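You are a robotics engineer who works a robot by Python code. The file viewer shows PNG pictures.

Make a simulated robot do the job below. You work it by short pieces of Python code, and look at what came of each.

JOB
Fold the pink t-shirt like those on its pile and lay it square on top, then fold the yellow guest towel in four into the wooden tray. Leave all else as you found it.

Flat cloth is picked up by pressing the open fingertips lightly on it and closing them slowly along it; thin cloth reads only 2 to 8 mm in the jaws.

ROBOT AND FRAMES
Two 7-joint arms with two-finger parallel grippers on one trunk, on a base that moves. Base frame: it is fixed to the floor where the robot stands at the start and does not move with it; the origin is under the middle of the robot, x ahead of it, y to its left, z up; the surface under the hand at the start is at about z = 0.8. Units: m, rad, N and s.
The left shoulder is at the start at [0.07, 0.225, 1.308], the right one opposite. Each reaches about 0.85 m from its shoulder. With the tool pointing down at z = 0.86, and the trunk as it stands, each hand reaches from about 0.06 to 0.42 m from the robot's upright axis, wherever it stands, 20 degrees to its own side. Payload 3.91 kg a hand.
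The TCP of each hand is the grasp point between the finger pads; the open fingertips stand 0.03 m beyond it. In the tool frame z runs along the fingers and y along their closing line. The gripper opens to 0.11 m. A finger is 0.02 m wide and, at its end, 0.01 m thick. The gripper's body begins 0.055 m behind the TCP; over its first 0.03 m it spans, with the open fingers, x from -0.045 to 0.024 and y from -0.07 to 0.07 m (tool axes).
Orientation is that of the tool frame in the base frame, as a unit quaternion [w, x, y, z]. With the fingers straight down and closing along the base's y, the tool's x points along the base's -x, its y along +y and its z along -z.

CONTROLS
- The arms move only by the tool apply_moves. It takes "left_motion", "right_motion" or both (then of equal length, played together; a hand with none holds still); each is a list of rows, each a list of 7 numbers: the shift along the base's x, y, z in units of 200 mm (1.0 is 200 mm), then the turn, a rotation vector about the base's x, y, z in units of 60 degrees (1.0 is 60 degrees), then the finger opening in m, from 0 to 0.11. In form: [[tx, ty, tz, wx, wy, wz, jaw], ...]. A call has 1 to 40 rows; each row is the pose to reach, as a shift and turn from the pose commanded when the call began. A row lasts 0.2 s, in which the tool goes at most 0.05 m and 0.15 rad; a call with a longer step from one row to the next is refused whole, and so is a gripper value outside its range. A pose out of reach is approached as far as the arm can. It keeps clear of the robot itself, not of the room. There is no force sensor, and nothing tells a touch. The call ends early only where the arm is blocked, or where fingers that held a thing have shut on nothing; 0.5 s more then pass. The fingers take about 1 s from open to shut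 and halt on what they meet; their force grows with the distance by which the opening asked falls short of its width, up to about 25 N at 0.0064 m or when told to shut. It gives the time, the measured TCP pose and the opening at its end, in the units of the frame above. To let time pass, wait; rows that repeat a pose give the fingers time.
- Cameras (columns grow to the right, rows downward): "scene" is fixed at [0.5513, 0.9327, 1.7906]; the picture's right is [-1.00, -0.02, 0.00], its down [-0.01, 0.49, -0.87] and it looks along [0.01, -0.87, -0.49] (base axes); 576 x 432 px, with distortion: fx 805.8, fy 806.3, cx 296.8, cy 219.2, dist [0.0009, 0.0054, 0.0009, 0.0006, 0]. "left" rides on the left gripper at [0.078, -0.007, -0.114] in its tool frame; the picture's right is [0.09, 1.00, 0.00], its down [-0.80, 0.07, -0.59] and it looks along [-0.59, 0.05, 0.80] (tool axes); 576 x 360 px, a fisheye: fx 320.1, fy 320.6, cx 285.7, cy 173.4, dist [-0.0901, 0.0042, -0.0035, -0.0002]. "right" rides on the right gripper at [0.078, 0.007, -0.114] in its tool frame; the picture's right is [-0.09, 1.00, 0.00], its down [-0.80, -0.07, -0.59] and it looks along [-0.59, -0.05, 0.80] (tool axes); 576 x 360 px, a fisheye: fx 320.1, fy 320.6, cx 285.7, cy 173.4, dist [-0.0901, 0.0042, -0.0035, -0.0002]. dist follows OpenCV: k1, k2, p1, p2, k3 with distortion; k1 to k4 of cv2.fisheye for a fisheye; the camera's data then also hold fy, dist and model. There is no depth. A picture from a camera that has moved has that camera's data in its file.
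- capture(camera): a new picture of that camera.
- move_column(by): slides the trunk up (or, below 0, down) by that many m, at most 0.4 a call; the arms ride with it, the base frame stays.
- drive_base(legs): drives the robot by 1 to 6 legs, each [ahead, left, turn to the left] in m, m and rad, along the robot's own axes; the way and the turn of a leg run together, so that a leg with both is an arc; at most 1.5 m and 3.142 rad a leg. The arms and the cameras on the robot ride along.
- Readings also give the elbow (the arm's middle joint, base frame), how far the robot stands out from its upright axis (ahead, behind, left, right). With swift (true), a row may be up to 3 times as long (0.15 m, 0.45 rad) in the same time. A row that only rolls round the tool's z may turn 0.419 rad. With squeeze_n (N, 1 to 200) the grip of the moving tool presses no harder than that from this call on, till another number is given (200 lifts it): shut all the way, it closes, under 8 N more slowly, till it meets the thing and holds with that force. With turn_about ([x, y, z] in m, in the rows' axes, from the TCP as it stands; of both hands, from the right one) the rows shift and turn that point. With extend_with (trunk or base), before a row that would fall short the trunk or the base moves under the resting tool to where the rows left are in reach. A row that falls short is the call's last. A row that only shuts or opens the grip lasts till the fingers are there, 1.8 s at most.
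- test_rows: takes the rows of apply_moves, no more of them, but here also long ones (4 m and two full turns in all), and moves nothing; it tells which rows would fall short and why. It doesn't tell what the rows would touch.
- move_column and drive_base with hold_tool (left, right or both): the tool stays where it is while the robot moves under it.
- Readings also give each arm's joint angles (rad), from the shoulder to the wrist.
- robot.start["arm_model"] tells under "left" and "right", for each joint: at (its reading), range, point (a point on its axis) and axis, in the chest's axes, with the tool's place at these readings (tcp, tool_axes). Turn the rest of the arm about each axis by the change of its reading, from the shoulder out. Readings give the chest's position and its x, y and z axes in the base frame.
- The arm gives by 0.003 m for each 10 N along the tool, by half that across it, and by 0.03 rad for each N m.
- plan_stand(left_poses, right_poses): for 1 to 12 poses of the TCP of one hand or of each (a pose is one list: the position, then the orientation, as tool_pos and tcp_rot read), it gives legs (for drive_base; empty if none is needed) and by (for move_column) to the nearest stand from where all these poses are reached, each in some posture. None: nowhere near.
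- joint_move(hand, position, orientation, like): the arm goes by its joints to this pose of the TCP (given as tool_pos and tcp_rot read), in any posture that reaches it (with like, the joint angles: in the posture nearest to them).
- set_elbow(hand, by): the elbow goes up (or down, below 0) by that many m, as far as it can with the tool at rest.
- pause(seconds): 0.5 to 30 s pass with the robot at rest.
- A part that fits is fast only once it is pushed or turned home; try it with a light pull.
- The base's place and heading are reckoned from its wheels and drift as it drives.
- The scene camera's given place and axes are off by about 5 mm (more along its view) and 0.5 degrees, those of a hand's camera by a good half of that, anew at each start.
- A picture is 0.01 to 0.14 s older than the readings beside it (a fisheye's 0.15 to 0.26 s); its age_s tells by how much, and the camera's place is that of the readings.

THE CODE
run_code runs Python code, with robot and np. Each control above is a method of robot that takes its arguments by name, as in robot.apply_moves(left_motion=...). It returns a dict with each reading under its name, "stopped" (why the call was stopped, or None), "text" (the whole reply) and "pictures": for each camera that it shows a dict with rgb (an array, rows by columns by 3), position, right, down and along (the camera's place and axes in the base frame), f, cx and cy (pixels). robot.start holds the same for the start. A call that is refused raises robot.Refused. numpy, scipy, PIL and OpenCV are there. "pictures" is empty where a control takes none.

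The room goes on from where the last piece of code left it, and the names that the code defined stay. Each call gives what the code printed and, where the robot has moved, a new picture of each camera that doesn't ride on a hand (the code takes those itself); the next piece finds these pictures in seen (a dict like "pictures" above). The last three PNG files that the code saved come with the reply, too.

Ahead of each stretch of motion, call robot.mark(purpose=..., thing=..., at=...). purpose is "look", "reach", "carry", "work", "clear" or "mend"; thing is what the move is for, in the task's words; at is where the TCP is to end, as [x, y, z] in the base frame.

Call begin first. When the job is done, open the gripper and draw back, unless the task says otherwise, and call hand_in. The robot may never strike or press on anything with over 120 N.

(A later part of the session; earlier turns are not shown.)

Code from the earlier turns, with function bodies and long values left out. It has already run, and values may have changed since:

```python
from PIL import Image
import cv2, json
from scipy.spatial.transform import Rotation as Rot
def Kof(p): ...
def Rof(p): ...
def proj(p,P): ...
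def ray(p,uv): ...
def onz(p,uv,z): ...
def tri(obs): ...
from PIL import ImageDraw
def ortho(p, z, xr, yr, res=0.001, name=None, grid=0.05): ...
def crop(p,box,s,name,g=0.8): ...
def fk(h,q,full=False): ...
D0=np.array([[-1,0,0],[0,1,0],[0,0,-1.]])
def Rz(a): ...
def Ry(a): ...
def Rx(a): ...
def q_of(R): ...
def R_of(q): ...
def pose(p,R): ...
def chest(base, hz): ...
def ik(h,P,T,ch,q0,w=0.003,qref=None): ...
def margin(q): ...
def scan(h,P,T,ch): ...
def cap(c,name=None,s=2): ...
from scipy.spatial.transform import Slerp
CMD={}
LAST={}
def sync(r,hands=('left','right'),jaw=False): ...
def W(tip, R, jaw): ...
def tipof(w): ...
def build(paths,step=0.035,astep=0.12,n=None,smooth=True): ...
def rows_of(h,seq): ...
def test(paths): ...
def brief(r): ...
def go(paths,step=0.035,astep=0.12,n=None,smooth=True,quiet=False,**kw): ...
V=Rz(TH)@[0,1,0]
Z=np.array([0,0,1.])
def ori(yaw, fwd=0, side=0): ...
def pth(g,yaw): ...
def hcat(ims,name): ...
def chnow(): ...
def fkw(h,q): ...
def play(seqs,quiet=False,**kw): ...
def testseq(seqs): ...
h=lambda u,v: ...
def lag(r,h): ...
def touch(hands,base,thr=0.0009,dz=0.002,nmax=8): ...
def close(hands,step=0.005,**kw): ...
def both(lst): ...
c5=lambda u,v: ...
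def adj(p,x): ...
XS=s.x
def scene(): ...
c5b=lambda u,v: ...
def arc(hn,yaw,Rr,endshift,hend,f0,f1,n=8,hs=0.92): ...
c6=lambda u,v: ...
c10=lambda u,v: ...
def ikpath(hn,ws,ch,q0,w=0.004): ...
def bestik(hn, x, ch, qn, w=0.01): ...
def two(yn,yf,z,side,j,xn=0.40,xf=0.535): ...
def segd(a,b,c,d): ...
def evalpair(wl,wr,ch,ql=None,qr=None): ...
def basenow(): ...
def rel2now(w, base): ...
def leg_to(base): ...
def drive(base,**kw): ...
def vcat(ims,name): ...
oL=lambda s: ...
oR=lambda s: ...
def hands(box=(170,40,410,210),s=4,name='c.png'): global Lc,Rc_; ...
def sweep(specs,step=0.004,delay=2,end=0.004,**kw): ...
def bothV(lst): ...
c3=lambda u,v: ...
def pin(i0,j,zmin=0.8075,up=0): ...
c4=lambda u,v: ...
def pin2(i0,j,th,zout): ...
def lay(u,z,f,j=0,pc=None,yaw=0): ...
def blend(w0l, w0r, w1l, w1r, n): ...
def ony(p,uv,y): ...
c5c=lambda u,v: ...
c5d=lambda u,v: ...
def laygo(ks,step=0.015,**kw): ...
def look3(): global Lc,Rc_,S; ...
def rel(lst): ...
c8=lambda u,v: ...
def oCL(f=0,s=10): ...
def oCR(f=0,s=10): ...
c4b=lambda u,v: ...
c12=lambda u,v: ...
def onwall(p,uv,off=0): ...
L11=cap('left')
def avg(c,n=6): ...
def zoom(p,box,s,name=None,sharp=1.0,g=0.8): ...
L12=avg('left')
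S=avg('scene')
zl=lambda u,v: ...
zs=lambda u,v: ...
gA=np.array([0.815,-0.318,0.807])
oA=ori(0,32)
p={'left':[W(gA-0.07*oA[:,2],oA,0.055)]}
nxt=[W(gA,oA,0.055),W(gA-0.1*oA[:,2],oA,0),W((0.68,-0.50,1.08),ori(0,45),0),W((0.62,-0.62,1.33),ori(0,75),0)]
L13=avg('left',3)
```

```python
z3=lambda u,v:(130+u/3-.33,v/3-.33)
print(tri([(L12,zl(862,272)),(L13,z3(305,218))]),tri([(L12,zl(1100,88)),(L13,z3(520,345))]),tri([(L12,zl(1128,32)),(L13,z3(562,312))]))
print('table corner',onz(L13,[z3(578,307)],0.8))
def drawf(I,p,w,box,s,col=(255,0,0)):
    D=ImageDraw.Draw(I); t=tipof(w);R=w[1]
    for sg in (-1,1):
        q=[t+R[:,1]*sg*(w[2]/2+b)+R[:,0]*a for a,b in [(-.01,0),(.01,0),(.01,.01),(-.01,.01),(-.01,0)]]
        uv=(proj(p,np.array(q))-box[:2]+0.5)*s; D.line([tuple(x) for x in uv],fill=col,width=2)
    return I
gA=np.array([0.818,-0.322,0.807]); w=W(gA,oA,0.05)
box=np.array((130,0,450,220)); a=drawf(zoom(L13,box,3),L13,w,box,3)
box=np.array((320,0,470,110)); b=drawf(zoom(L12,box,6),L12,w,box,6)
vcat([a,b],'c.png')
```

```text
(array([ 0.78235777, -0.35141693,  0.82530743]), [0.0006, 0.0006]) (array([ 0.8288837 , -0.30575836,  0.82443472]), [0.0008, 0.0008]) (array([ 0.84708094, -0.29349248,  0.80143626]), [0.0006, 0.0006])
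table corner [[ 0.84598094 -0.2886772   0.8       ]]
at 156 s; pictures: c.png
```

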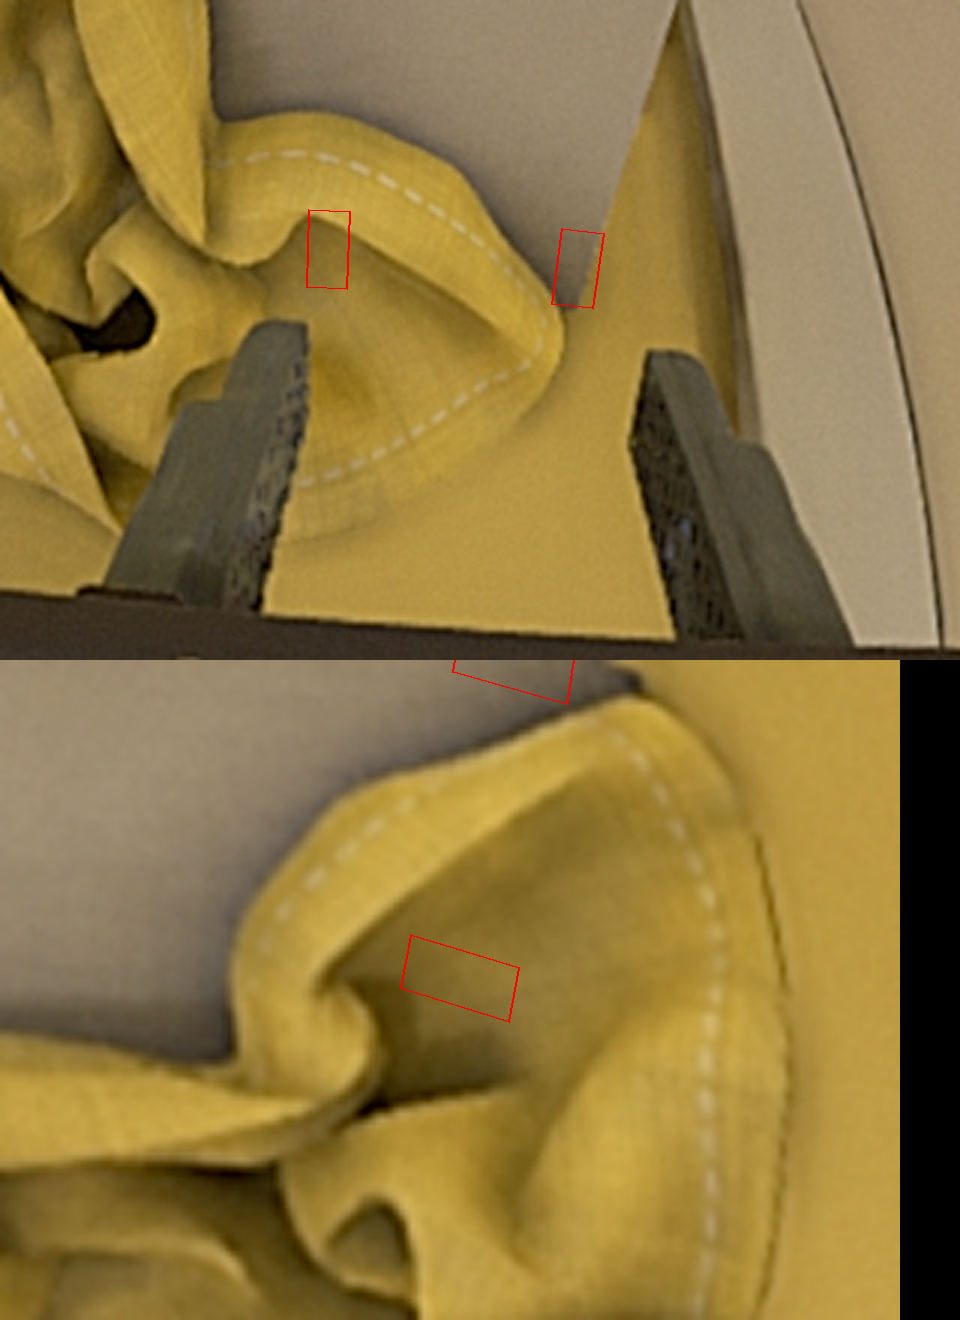

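```python
gA=np.array([0.824,-0.315,0.808])
r=go({'left':[W(gA-0.025*oA[:,2],oA,0.04),W(gA,oA,0.04)]},step=[0.025,0.01],quiet=True)
r=close(['left'],step=0.008)
robot.mark(purpose='carry',thing='yellow guest towel',at=[0.72,-0.37,0.95])
r=go({'left':[W(gA-0.05*oA[:,2],oA,0),W((0.74,-0.37,0.93),ori(0,36),0)]},step=0.02)
L13=avg('left',3); zoom(L13,(100,0,480,220),3,'c.png',g=0.9)
S=avg('scene',3); zoom(S,(130,230,300,380),6,'c2.png')
```

```text
left tip [ 0.8234 -0.3159  0.8087] err [-0.0004 -0.0009  0.0008] aerr 0.007 jaw 0.0025 q [1.258, 0.895, -1.984, 1.124, -0.36, -0.08, 1.871] el [0.446, -0.259, 1.24]
right tip [ 0.6216 -0.7789  0.9806] err [-0.0001 -0.0012  0.    ] aerr 0.003 jaw 0.11 q [1.869, 0.34, -2.054, 1.744, -1.147, 0.206, 1.374] el [0.494, -1.018, 1.386]
t 160.8 stopped None chest [0.1686, -0.6902, 1.3097] base [0.1626, -0.6933, -0.057]
left tip [ 0.7398 -0.3706  0.9306] err [-0.0001 -0.0006  0.0006] aerr 0.004 jaw 0.0025 q [1.468, 1.29, -1.925, 1.848, -0.548, -0.426, 1.923] el [0.359, -0.193, 1.294]
right tip [ 0.622  -0.7787  0.9805] err [ 0.0003 -0.001  -0.0001] aerr 0.003 jaw 0.11 q [1.866, 0.339, -2.056, 1.738, -1.145, 0.206, 1.372] el [0.495, -1.018, 1.386]
t 163.2 stopped None chest [0.1681, -0.6899, 1.311] base [0.1626, -0.6933, -0.057]
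at 163 s; pictures: scene, c.png, c2.png
```

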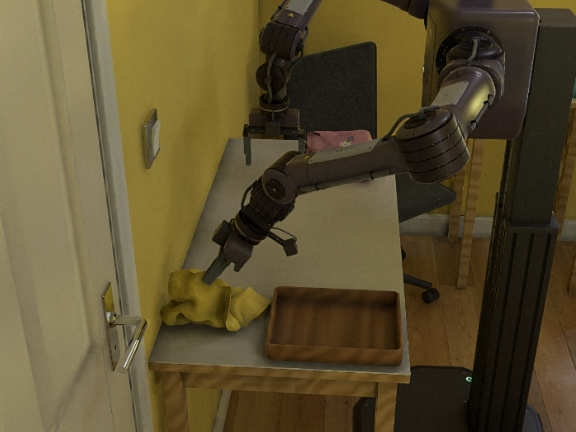

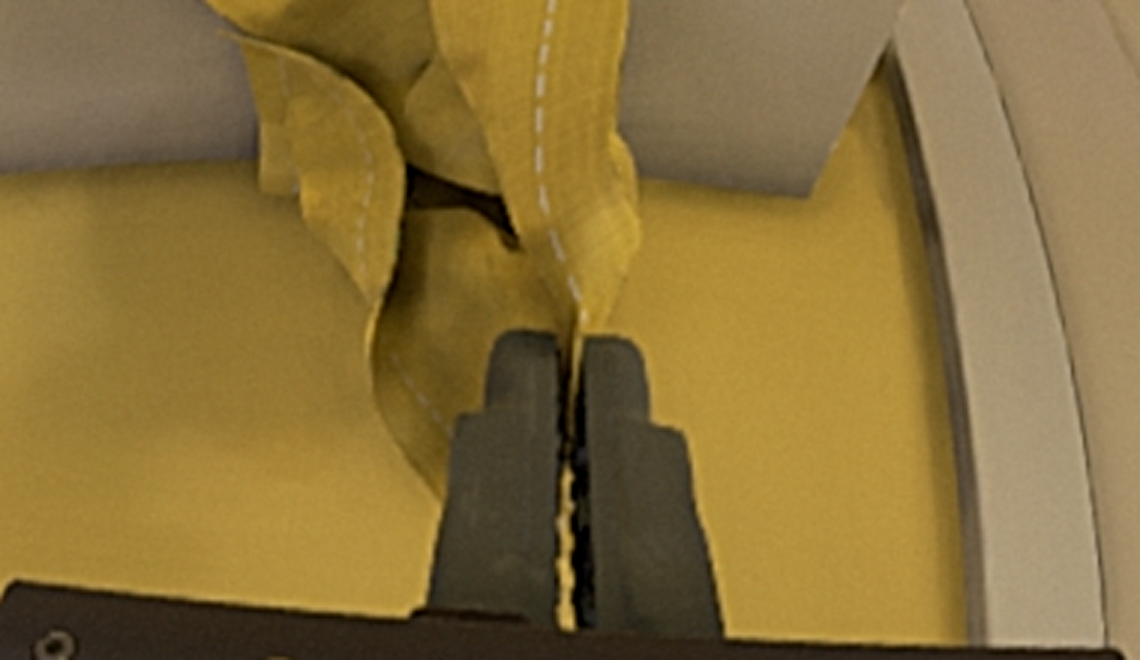

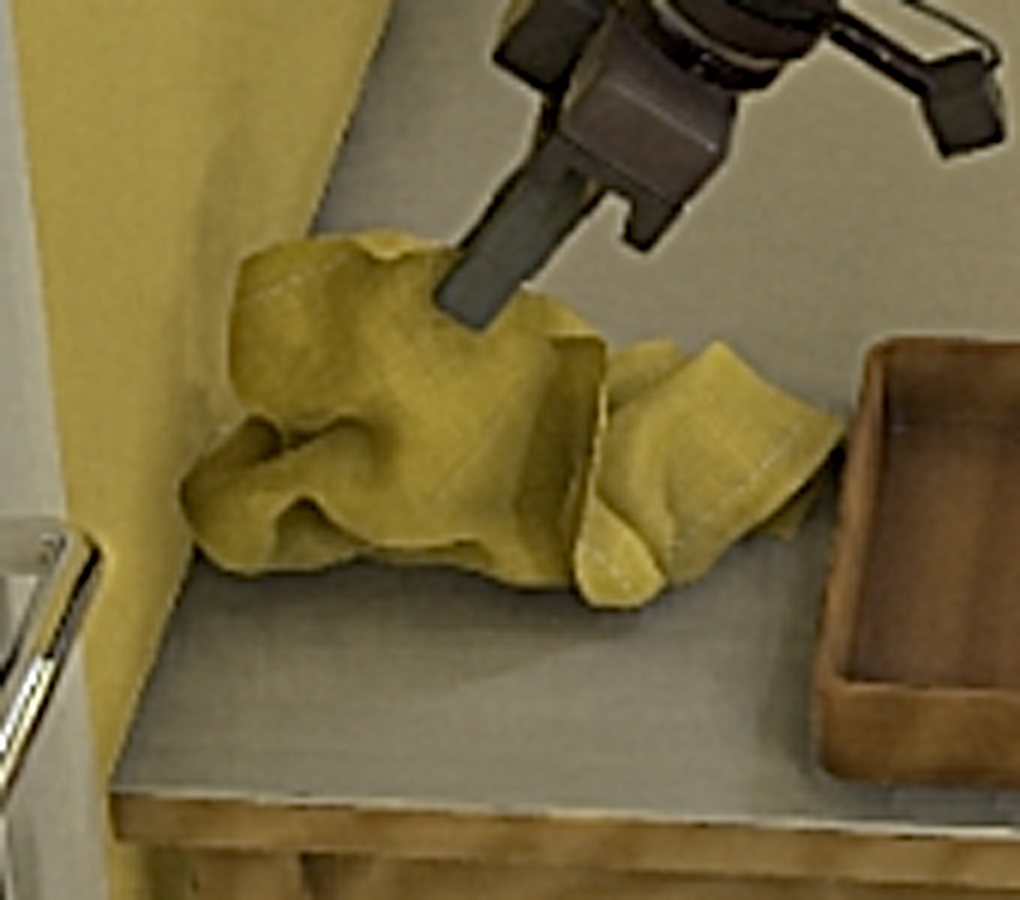

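```python
p={'left':[W((0.69,-0.47,1.10),ori(-45,42),0),W((0.62,-0.60,1.32),ori(-90,55),0)],'right':[W((0.58,-0.86,1.0),ori(90,5,15),0.11),W((0.58,-0.87,1.04),ori(90,10,40),0.11)]}
sq=build(p,step=0.03); t=testseq(sq); print(t)
if t=='every row is in reach':
    robot.mark(purpose='carry',thing='yellow guest towel',at=[0.6,-0.6,1.34])
    r=play(sq)
    S=avg('scene',3); zoom(S,(170,10,370,310),3,'c2.png')
    R14=avg('right',3); zoom(R14,(0,0,576,360),2,'r.png'); L14=avg('left',3); zoom(L14,(0,0,576,360),2,'l.png')
```

```text
every row is in reach
left tip [ 0.6199 -0.6019  1.3208] err [-0.0001 -0.0019  0.0009] aerr 0.004 jaw 0.0025 q [2.702, 0.675, -1.775, 2.4, -1.405, 0.019, 1.709] el [0.362, -0.304, 1.532]
right tip [ 0.5788 -0.8712  1.0394] err [-0.0013 -0.0012 -0.0006] aerr 0.004 jaw 0.11 q [1.894, 1.375, -2.093, 2.183, -0.728, 0.272, 0.922] el [0.279, -1.215, 1.325]
t 167.7 stopped None chest [0.1663, -0.6928, 1.3106] base [0.1626, -0.6933, -0.057]
at 169 s; pictures: scene, c2.png, r.png, l.png
```

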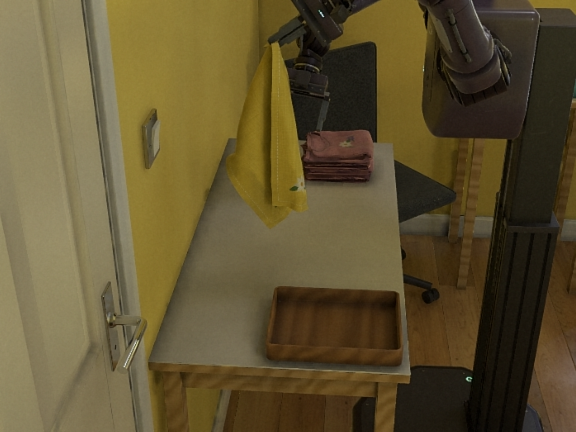

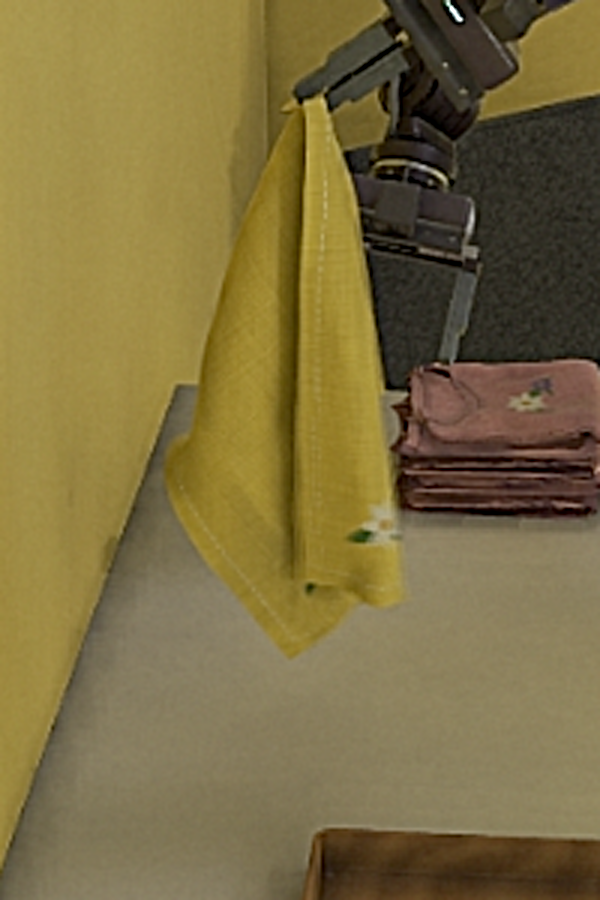

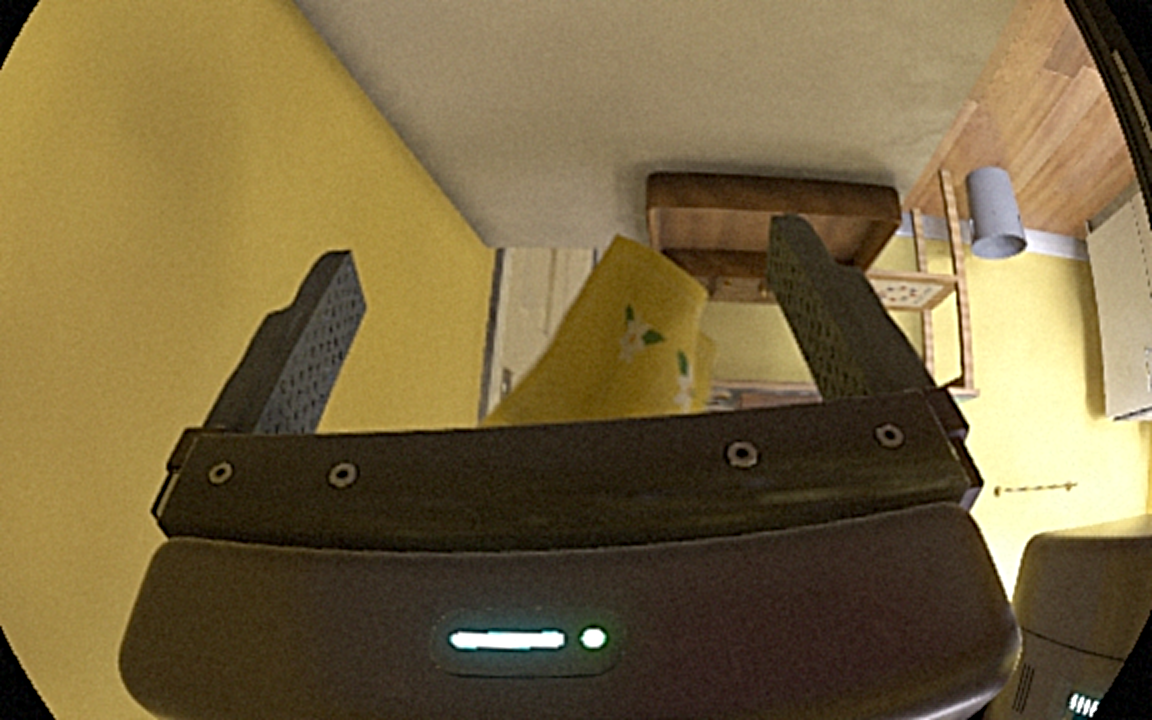

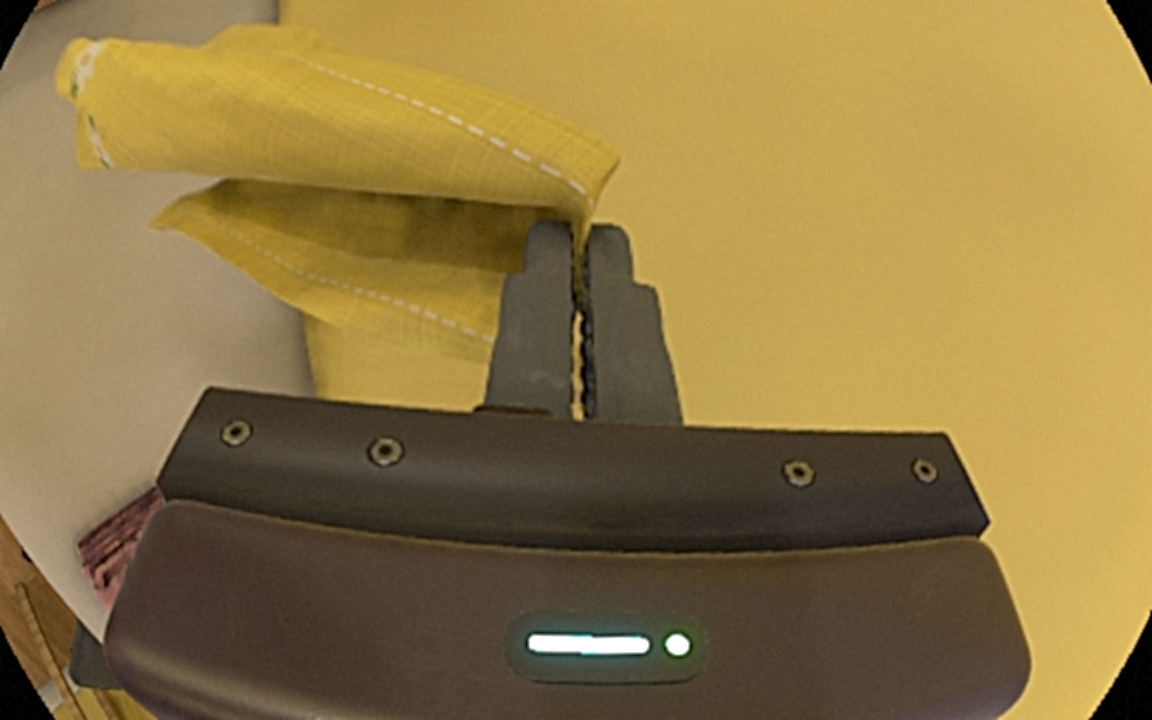

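```python
S=avg('scene',4); zoom(S,(205,30,325,240),5,'c2.png')
R14=avg('right',4); zoom(R14,(220,95,380,225),6,'r.png',g=0.7); L14=avg('left',4); zoom(L14,(10,0,330,210),4,'l.png',g=1.0)
print(R14['position'],L14['position'])
```

```text
[ 0.5382 -1.0185  1.096 ] [ 0.5033 -0.5168  1.398 ]
at 173 s; pictures: c2.png, r.png, l.png
```

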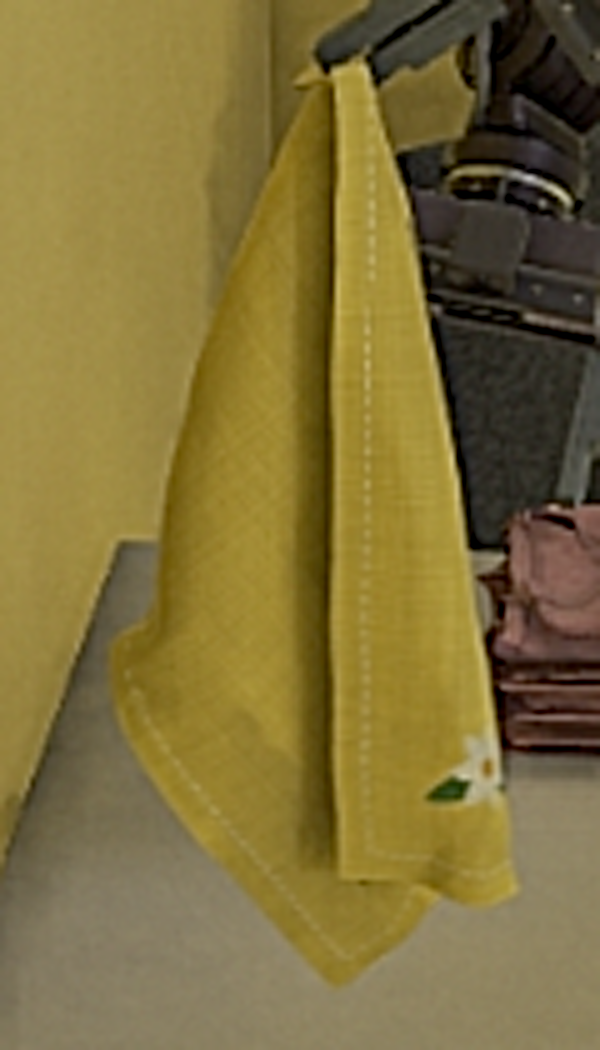

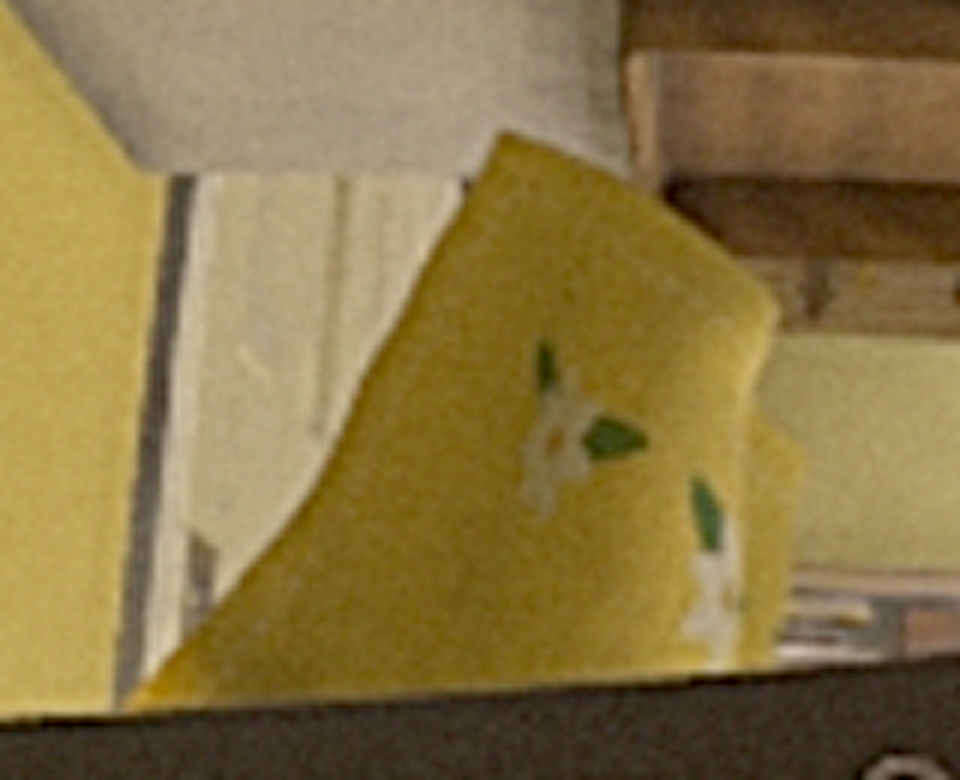

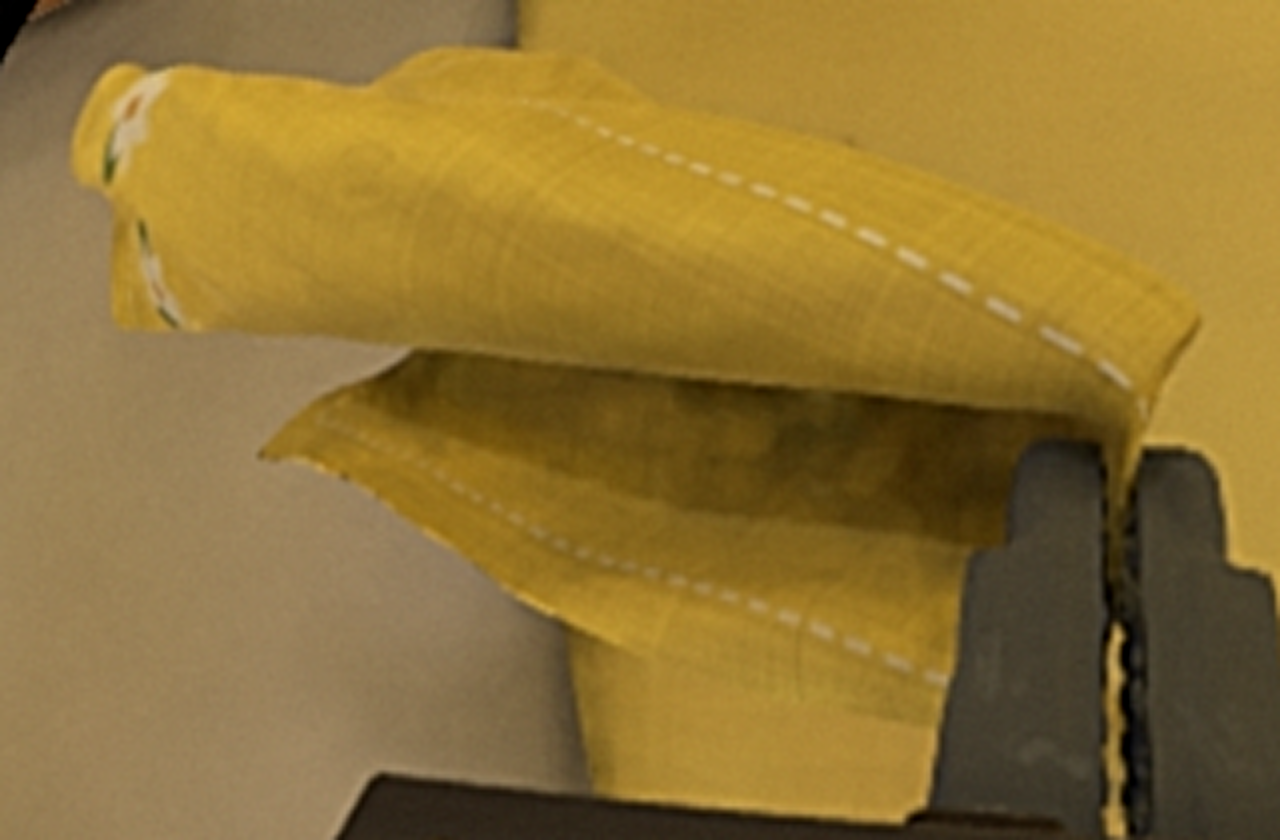

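```python
zl=lambda u,v:(10+u/4-.375,v/4-.375); zs=lambda u,v:(205+u/5-.4,30+v/5-.4); zr=lambda u,v:(220+u/6-.42,95+v/6-.42)
print('low corner',tri([(S,zs(338,988)),(R14,zr(503,130))]))
print('flower',tri([(S,zs(487,768)),(L14,zl(133,105))]))
print('fingers',proj(S,tipof(CMD['left'])),zs(328,60))
A0=tipof(CMD['left']); v=ray(L14,[zl(260,457)])[0]
for t in np.arange(0.3,0.48,0.03):
    P=L14['position']+v*t; print(np.round(P,3),round(np.linalg.norm(P-A0),3),np.round((proj(S,P)[0]-[205,30])*5),np.round(proj(R14,P)[0]*2))
print('longcorner',ony(S,[zs(340,880),zs(110,645),zs(365,60)],-0.57))
```

```text
low corner (array([ 0.62473646, -0.59967922,  0.91355942]), [0.0039, 0.0039])
flower (array([ 0.56040194, -0.53863528,  1.05159669]), [0.0036, 0.0036])
fingers [[270.94417059  43.61760847]] (270.20000000000005, 41.6)
[ 0.567 -0.628  1.127] 0.202 [464. 506.] [673. 542.]
[ 0.574 -0.639  1.1  ] 0.229 [449. 555.] [664. 499.]
[ 0.58  -0.65   1.072] 0.256 [434. 603.] [655. 452.]
[ 0.587 -0.661  1.045] 0.283 [419. 649.] [645. 402.]
[ 0.593 -0.672  1.018] 0.311 [405. 695.] [634. 351.]
[ 0.599 -0.683  0.991] 0.34 [391. 739.] [622. 299.]
longcorner [[ 0.6183036  -0.57        0.98161209]
 [ 0.71120712 -0.57        1.08884781]
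 [ 0.60595904 -0.57        1.33315585]]
at 173 s; pictures: none, as the robot has not moved
```

```python
def hz(az,fwd,roll=0): return Rz(az)@Ry(-fwd)@Rz(roll)@D0
Cn=np.array([0.576,-0.642,1.09]); 
for dyaw,At in [(20,(0.66,-0.66,1.26)),(30,(0.66,-0.66,1.26)),(40,(0.66,-0.62,1.26))]:
    At=np.array(At); C1=At+Rz(dyaw)@(Cn-A0); Rr=hz(dyaw+10,75); Rl=Rz(dyaw)@ori(-90,55)
    p={'left':[W(At,Rl,0)]*3,'right':[W(C1-0.08*Rr[:,2],Rr,0.04),W(C1+0.02*Rr[:,2],Rr,0.04),W(C1+0.02*Rr[:,2],Rr,0.0)]}
    print(dyaw,np.round(C1,3),testseq(build(p)))
    print(np.round(bestik('left',p['left'][0],chnow(),np.array(LAST['left_joint angles']))[0],2),[np.round(bestik('right',w,chnow(),np.array([1.0,1.0,-1.5,2.0,0,-0.5,1.0]))[0],2) for w in p['right'][:2]])
```

```text
20 [ 0.633 -0.715  1.03 ] every row is in reach
[ 2.72  0.01 -2.06  2.07 -1.3   0.09  2.2 ] [array([ 0.14,  1.06, -1.23,  2.44,  0.62, -0.44,  0.46]), array([ 0.23,  0.74, -1.08,  2.14,  0.37, -0.51,  0.52])]
30 [ 0.643 -0.718  1.03 ] every row is in reach
[ 2.74 -0.14 -2.1   1.94 -1.34  0.24  2.29] [array([ 0.23,  1.24, -1.09,  2.38,  0.29, -0.26,  0.78]), array([ 0.26,  0.81, -0.95,  2.1 ,  0.05, -0.35,  0.7 ])]
40 [ 0.653 -0.68   1.03 ] every row is in reach
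[ 2.76 -0.16 -2.18  1.93 -1.36  0.34  2.35] [array([ 0.23,  1.12, -0.9 ,  2.26, -0.04, -0.14,  0.85]), array([ 0.3 ,  0.68, -0.85,  1.99, -0.22, -0.24,  0.7 ])]
at 175 s; pictures: scene
```

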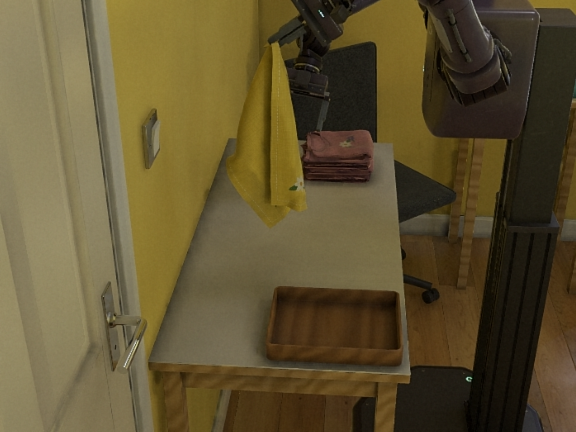

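```python
dyaw=30; At=np.array((0.66,-0.66,1.26)); C1=At+Rz(dyaw)@(Cn-A0); Rr=hz(dyaw+10,75); Rl=Rz(dyaw)@ori(-90,55)
robot.mark(purpose='reach',thing='yellow guest towel',at=list(C1-0.01*Rr[:,2]))
r=go({'left':[W(At,Rl,0)],'right':[W(C1-0.085*Rr[:,2],Rr,0.05)]},step=0.02,astep=0.1)
r=robot.pause(seconds=2)
S=avg('scene',3); zoom(S,(180,50,360,270),4,'c2.png')
R15=avg('right',3); zoom(R15,(130,0,450,220),3,'r.png',g=0.7); L15=avg('left',3); zoom(L15,(10,0,330,210),4,'l.png',g=1.0)
```

```text
left tip [ 0.6594 -0.6624  1.2599] err [-0.0005 -0.0024 -0.0001] aerr 0.006 jaw 0.0025 q [2.751, -0.133, -2.087, 1.962, -1.34, 0.244, 2.293] el [0.363, -0.534, 1.58]
right tip [ 0.5798 -0.7735  1.0518] err [-0.0003 -0.0023 -0.0002] aerr 0.005 jaw 0.05 q [1.201, 1.248, -2.173, 2.398, 0.595, -0.297, 0.866] el [0.304, -1.204, 1.261]
t 177.6 stopped None chest [0.1663, -0.6944, 1.3111] base [0.1626, -0.6933, -0.057]
at 181 s; pictures: scene, c2.png, r.png, l.png
```

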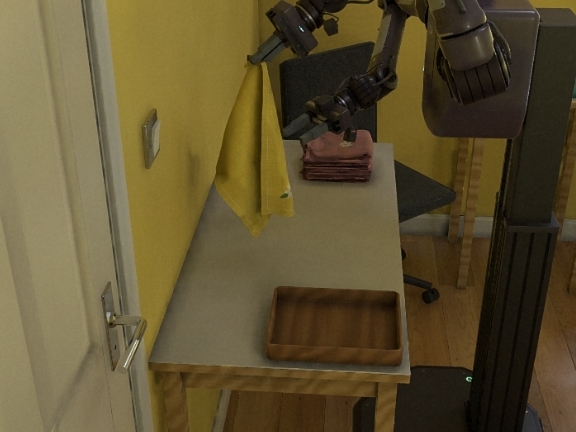

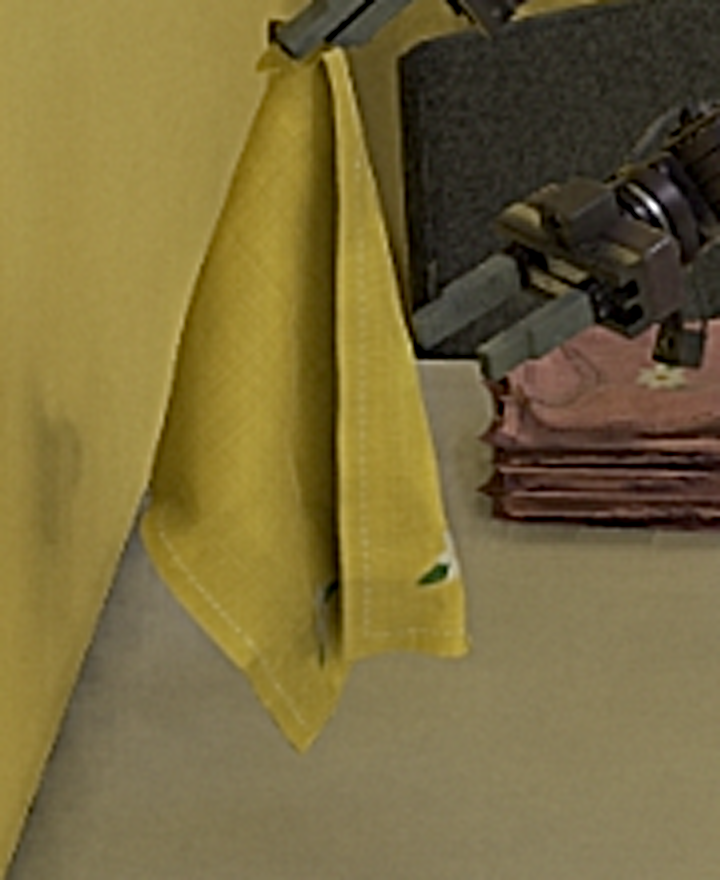

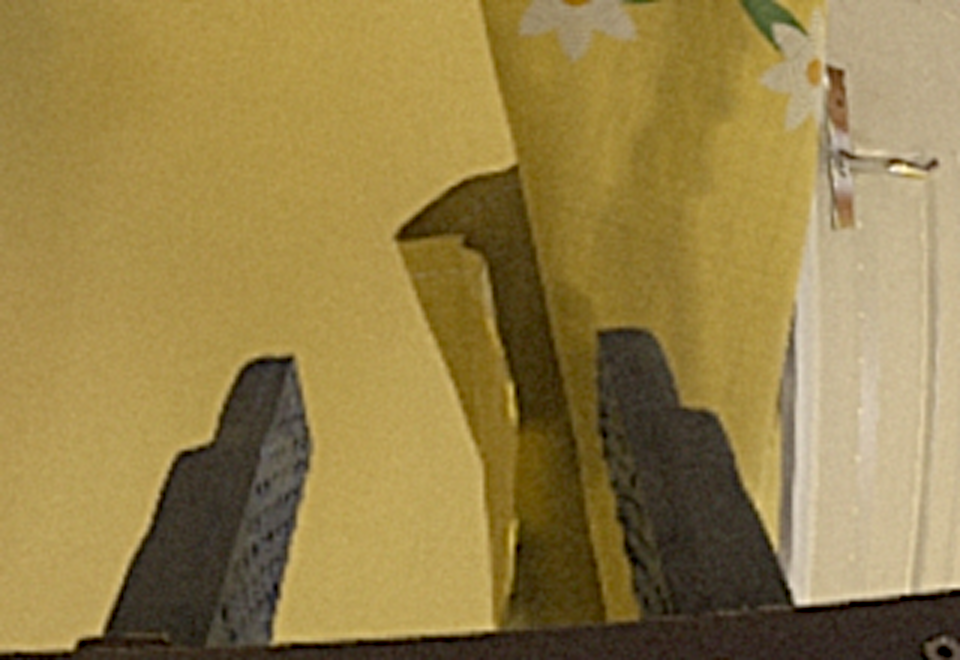

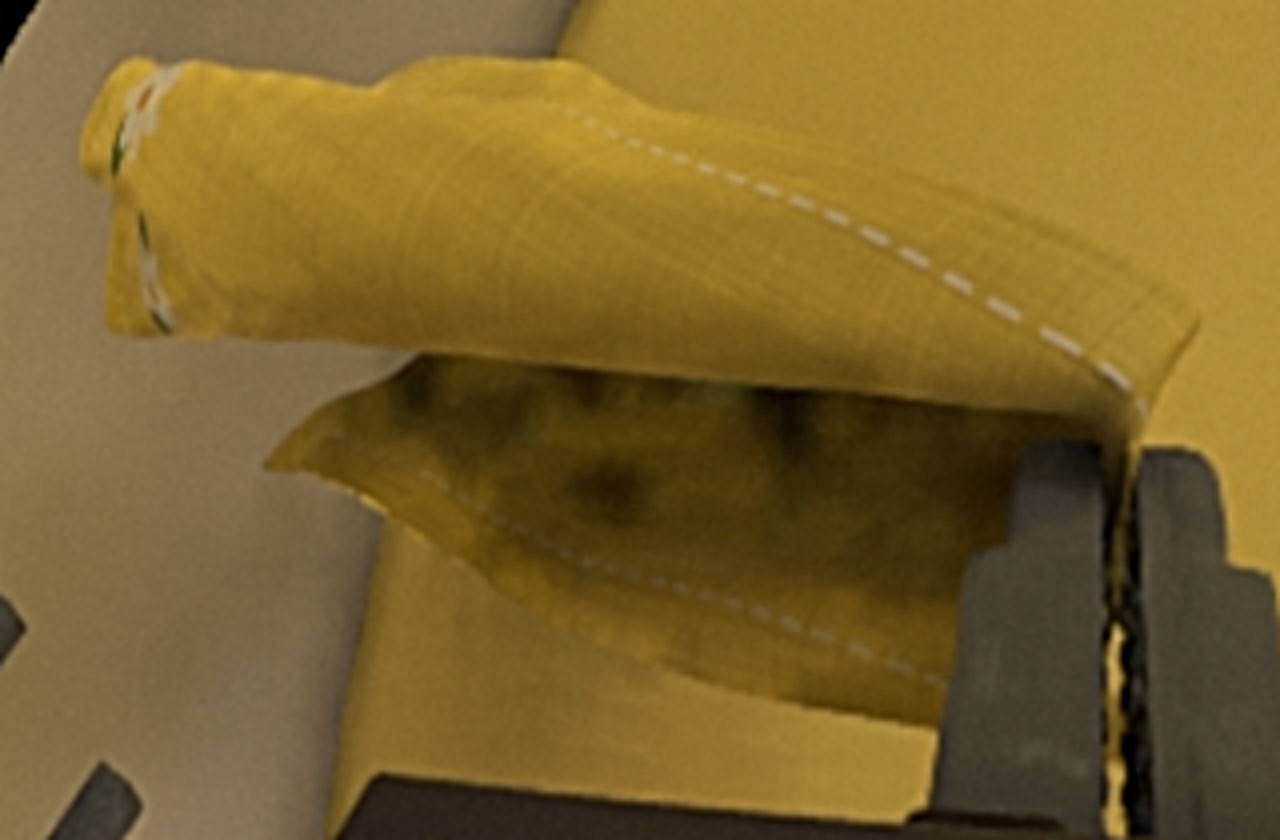

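```python
z3=lambda u,v:(130+u/3-.33,v/3-.33)
C,e=tri([(L15,zl(264,468)),(R15,z3(464,243))]); print('C',C,e)
def epi(pa,uva,pb,uvbs):
    best=None
    uvbs=np.array(uvbs,float)
    for i in range(len(uvbs)-1):
        for s in np.linspace(0,1,30):
            X,e=tri([(pa,uva),(pb,uvbs[i]*(1-s)+uvbs[i+1]*s)])
            if best is None or e[0]<best[1]: best=(np.round(X,4),e[0])
    return best
short=[z3(*q) for q in [(464,243),(485,262),(495,330),(512,400),(517,470),(515,560),(508,625)]]
for q in [(330,478),(385,515),(470,565),(560,625)]: print('short',epi(L15,zl(*q),R15,short))
long_=[z3(*q) for q in [(464,236),(430,237),(397,238),(430,205),(470,180),(515,166)]]
for q in [(300,425),(330,402),(400,368)]: print('long',epi(L15,zl(*q),R15,long_))
print(tipof(CMD['right']),Rr[:,2],Rr[:,1])
zoom(R15,(250,45,330,150),9,'r.png',g=0.7)
```

```text
C [ 0.64319854 -0.72070785  1.03287577] [0.0006, 0.0006]
short (array([ 0.6427, -0.7105,  1.0786]), 0.0001)
short (array([ 0.6446, -0.7104,  1.1075]), 0.0001)
short (array([ 0.6498, -0.7109,  1.1385]), 0.0)
short (array([ 0.6596, -0.711 ,  1.1541]), 0.0063)
long (array([ 0.6576, -0.7111,  1.0194]), 0.0)
long (array([ 0.6659, -0.7041,  1.0194]), 0.0)
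long (array([ 0.6859, -0.6924,  1.0215]), 0.0001)
[ 0.5799998  -0.7711483   1.05199962] [ 0.73994211  0.62088515 -0.25881905] [-0.64278761  0.76604444  0.        ]
at 181 s; pictures: r.png
```

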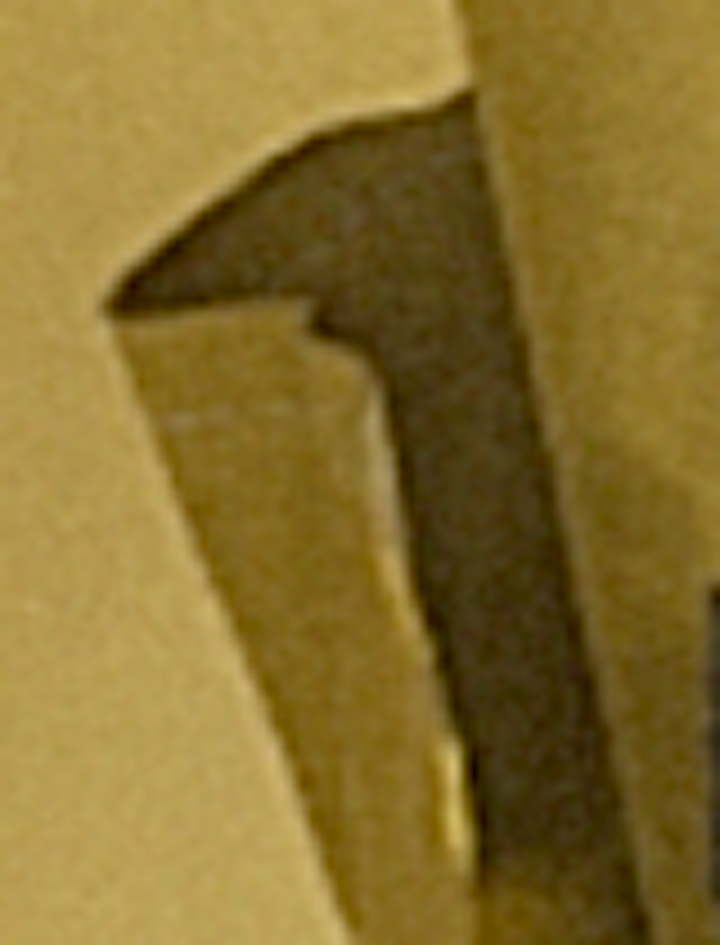

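```python
Rr=hz(37,75)
gC=np.array([0.6635,-0.7065,1.040]); w=W(gC,Rr,0.024)
box=np.array((220,20,380,180)); a=zoom(R15,box,5,g=0.7); drawf(a,R15,w,box,5); drawf(a,R15,W(gC-0.025*Rr[:,2],Rr,0.024),box,5,(0,0,255))
box=np.array((10,60,170,180)); b=zoom(L15,box,5); drawf(b,L15,w,box,5); drawf(b,L15,W(gC-0.025*Rr[:,2],Rr,0.024),box,5,(0,0,255))
vcat([a,b],'c.png')
```

```text
at 181 s; pictures: c.png
```

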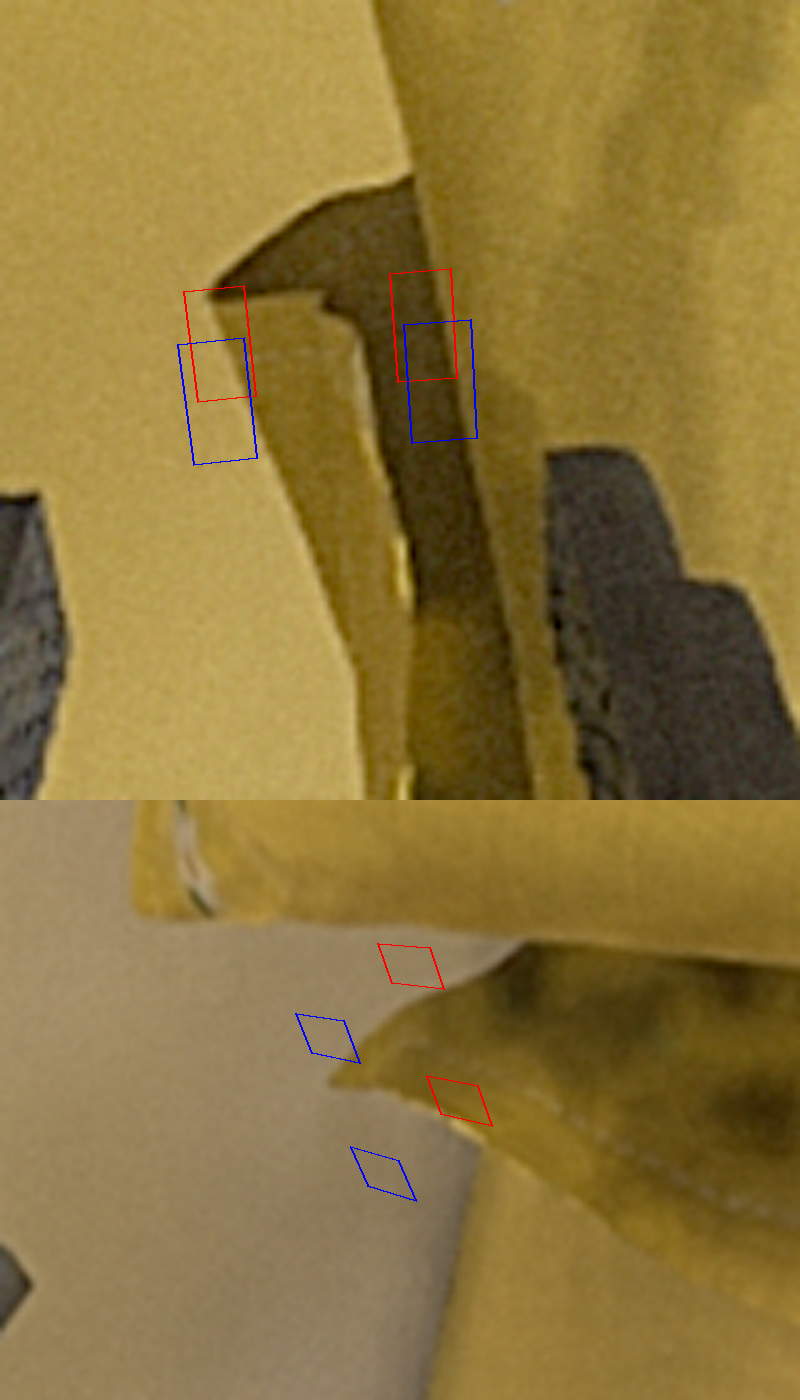

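```python
gC=gC+0.001*Rr[:,1]
r=go({'right':[W(gC-0.045*Rr[:,2],Rr,0.028),W(gC,Rr,0.028)]},step=[0.015,0.01])
R15b=avg('right',2); L15b=avg('left',2)
vcat([zoom(R15b,(200,30,380,180),5,g=0.7),zoom(L15b,(10,60,190,180),5)],'c.png')
```

```text
left tip [ 0.6593 -0.6621  1.2604] err [-0.0007 -0.0021  0.0004] aerr 0.004 jaw 0.0025 q [2.752, -0.134, -2.084, 1.962, -1.342, 0.246, 2.292] el [0.362, -0.534, 1.58]
right tip [ 0.663  -0.7081  1.0402] err [ 0.     -0.0024  0.    ] aerr 0.005 jaw 0.0283 q [1.206, 0.869, -2.016, 2.131, 0.553, -0.522, 1.054] el [0.399, -1.148, 1.229]
t 183.5 stopped None chest [0.1668, -0.6936, 1.311] base [0.1626, -0.6933, -0.057]
at 184 s; pictures: scene, c.png
```

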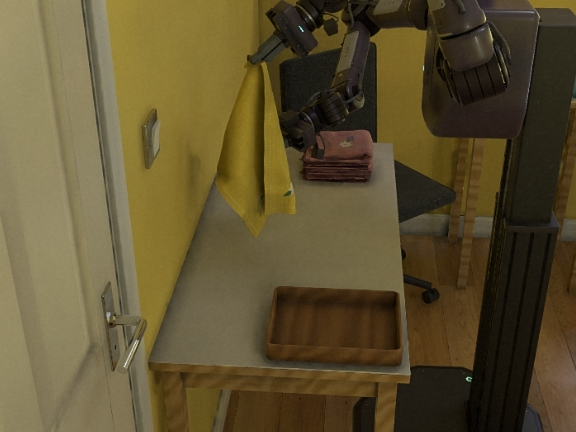

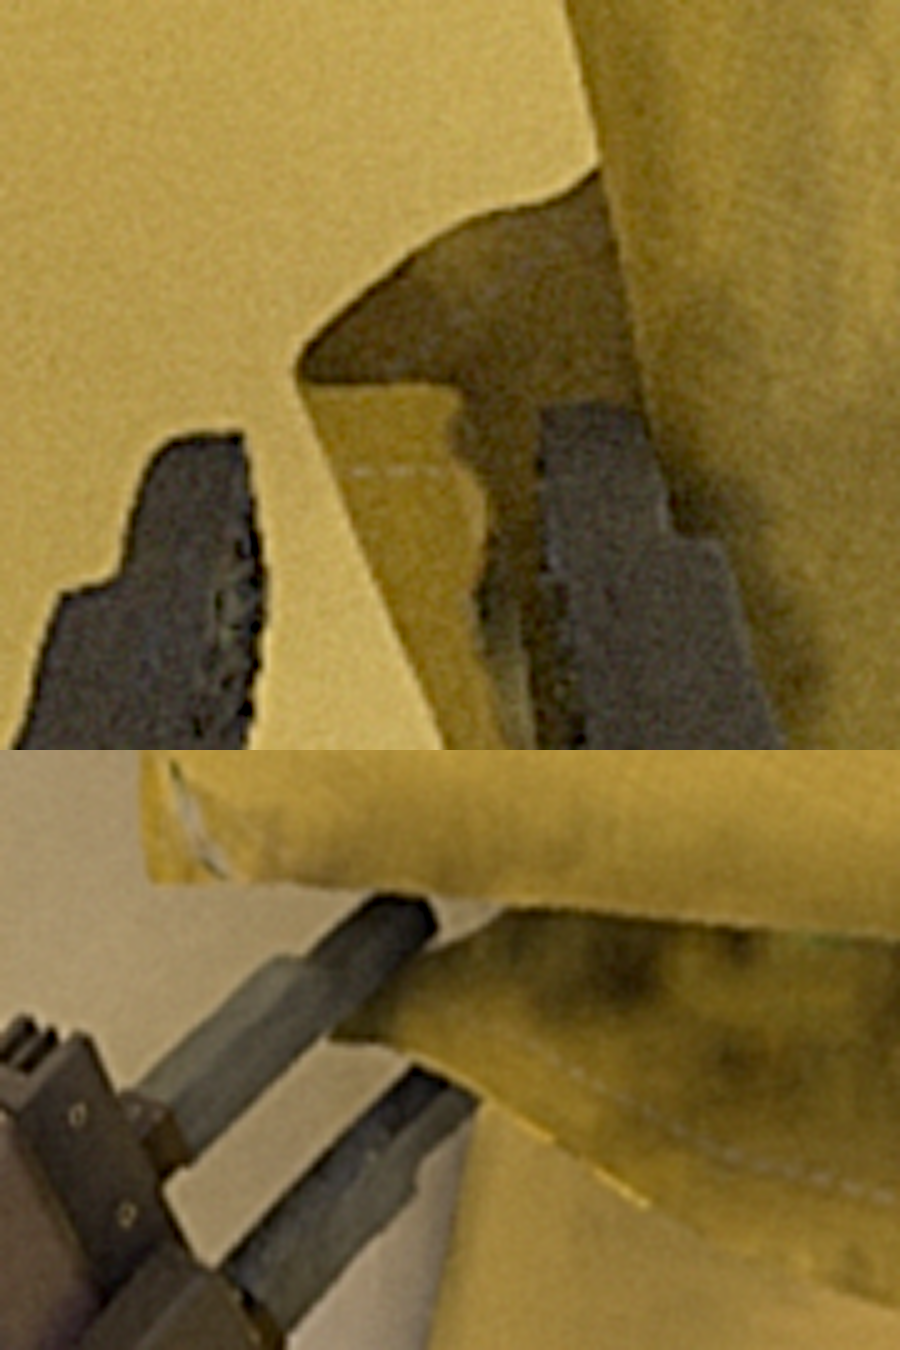

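```python
X,e=tri([(L15b,(10+325/5-.4,60+288/5-.4)),(R15b,(200+447/5-.4,30+450/5-.4))]); print(X,e)
tr_=np.array(LAST['right_tool_pos'])+0.03*Rr[:,2]; print('in tool axes from the tips',Rr.T@(X-tr_))
```

```text
[ 0.6421389  -0.72072947  1.02995812] [0.001, 0.001]
in tool axes from the tips [ 0.01600741  0.00240233 -0.02080475]
at 184 s; pictures: none, as the robot has not moved
```

```python
gC2=gC-0.005*Z+0.002*Rr[:,2]
sl=Slerp([0,1],Rot.from_matrix([Rr,ori(90,30)])); sl2=Slerp([0,1],Rot.from_matrix([Rl,ori(-90,35)]))
Pl=[];Pr=[]
for s,ang in [(0.33,38),(0.66,66),(1,90)]:
    a=At+(np.array([0.68,-0.645,1.21])-At)*s; Pl.append(W(a,sl2(s).as_matrix(),0))
    Pr.append(W(a+0.214*(-V*np.sin(np.radians(ang))-Z*np.cos(np.radians(ang))),sl(s).as_matrix(),0))
t=testseq(build({'left':Pl,'right':Pr},step=0.02)); print(t)
r=go({'right':[W(gC2,Rr,0.028)]},n=[1],quiet=True)
r=go({'right':[W(gC2,Rr,0.0)]},n=[1])
if t=='every row is in reach' and r['right_grip_width']>0.0005:
    robot.mark(purpose='work',thing='yellow guest towel',at=[0.66,-0.86,1.235])
    r=go({'left':Pl,'right':Pr},step=0.02,astep=0.1)
    S=scene(); zoom(S,(170,20,370,270),4,'c2.png')
    R15=cap('right','r.png'); L15=cap('left','l.png')
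```

```text
every row is in reach
left tip [ 0.6594 -0.6621  1.2604] err [-0.0006 -0.0021  0.0004] aerr 0.004 jaw 0.0025 q [2.752, -0.134, -2.084, 1.962, -1.342, 0.246, 2.292] el [0.362, -0.534, 1.58]
right tip [ 0.6645 -0.7059  1.0341] err [ 0.     -0.0013 -0.0005] aerr 0.005 jaw 0.0019 q [1.192, 0.855, -2.016, 2.11, 0.562, -0.517, 1.051] el [0.401, -1.145, 1.225]
t 185.7 stopped None chest [0.1668, -0.6936, 1.311] base [0.1626, -0.6933, -0.057]
left tip [ 0.6791 -0.6458  1.2108] err [-0.0009 -0.0009  0.0008] aerr 0.004 jaw 0.0025 q [2.573, 0.394, -2.122, 2.079, -1.058, 0.127, 1.62] el [0.411, -0.38, 1.544]
right tip [ 0.6678 -0.8598  1.2099] err [-0.     -0.0012 -0.0002] aerr 0.003 jaw 0.0019 q [2.339, 0.698, -1.892, 2.066, -1.34, 0.08, 1.351] el [0.389, -1.108, 1.475]
t 189.7 stopped None chest [0.1673, -0.6922, 1.3108] base [0.1626, -0.6933, -0.057]
at 191 s; pictures: scene, c2.png, r.png, l.png
```

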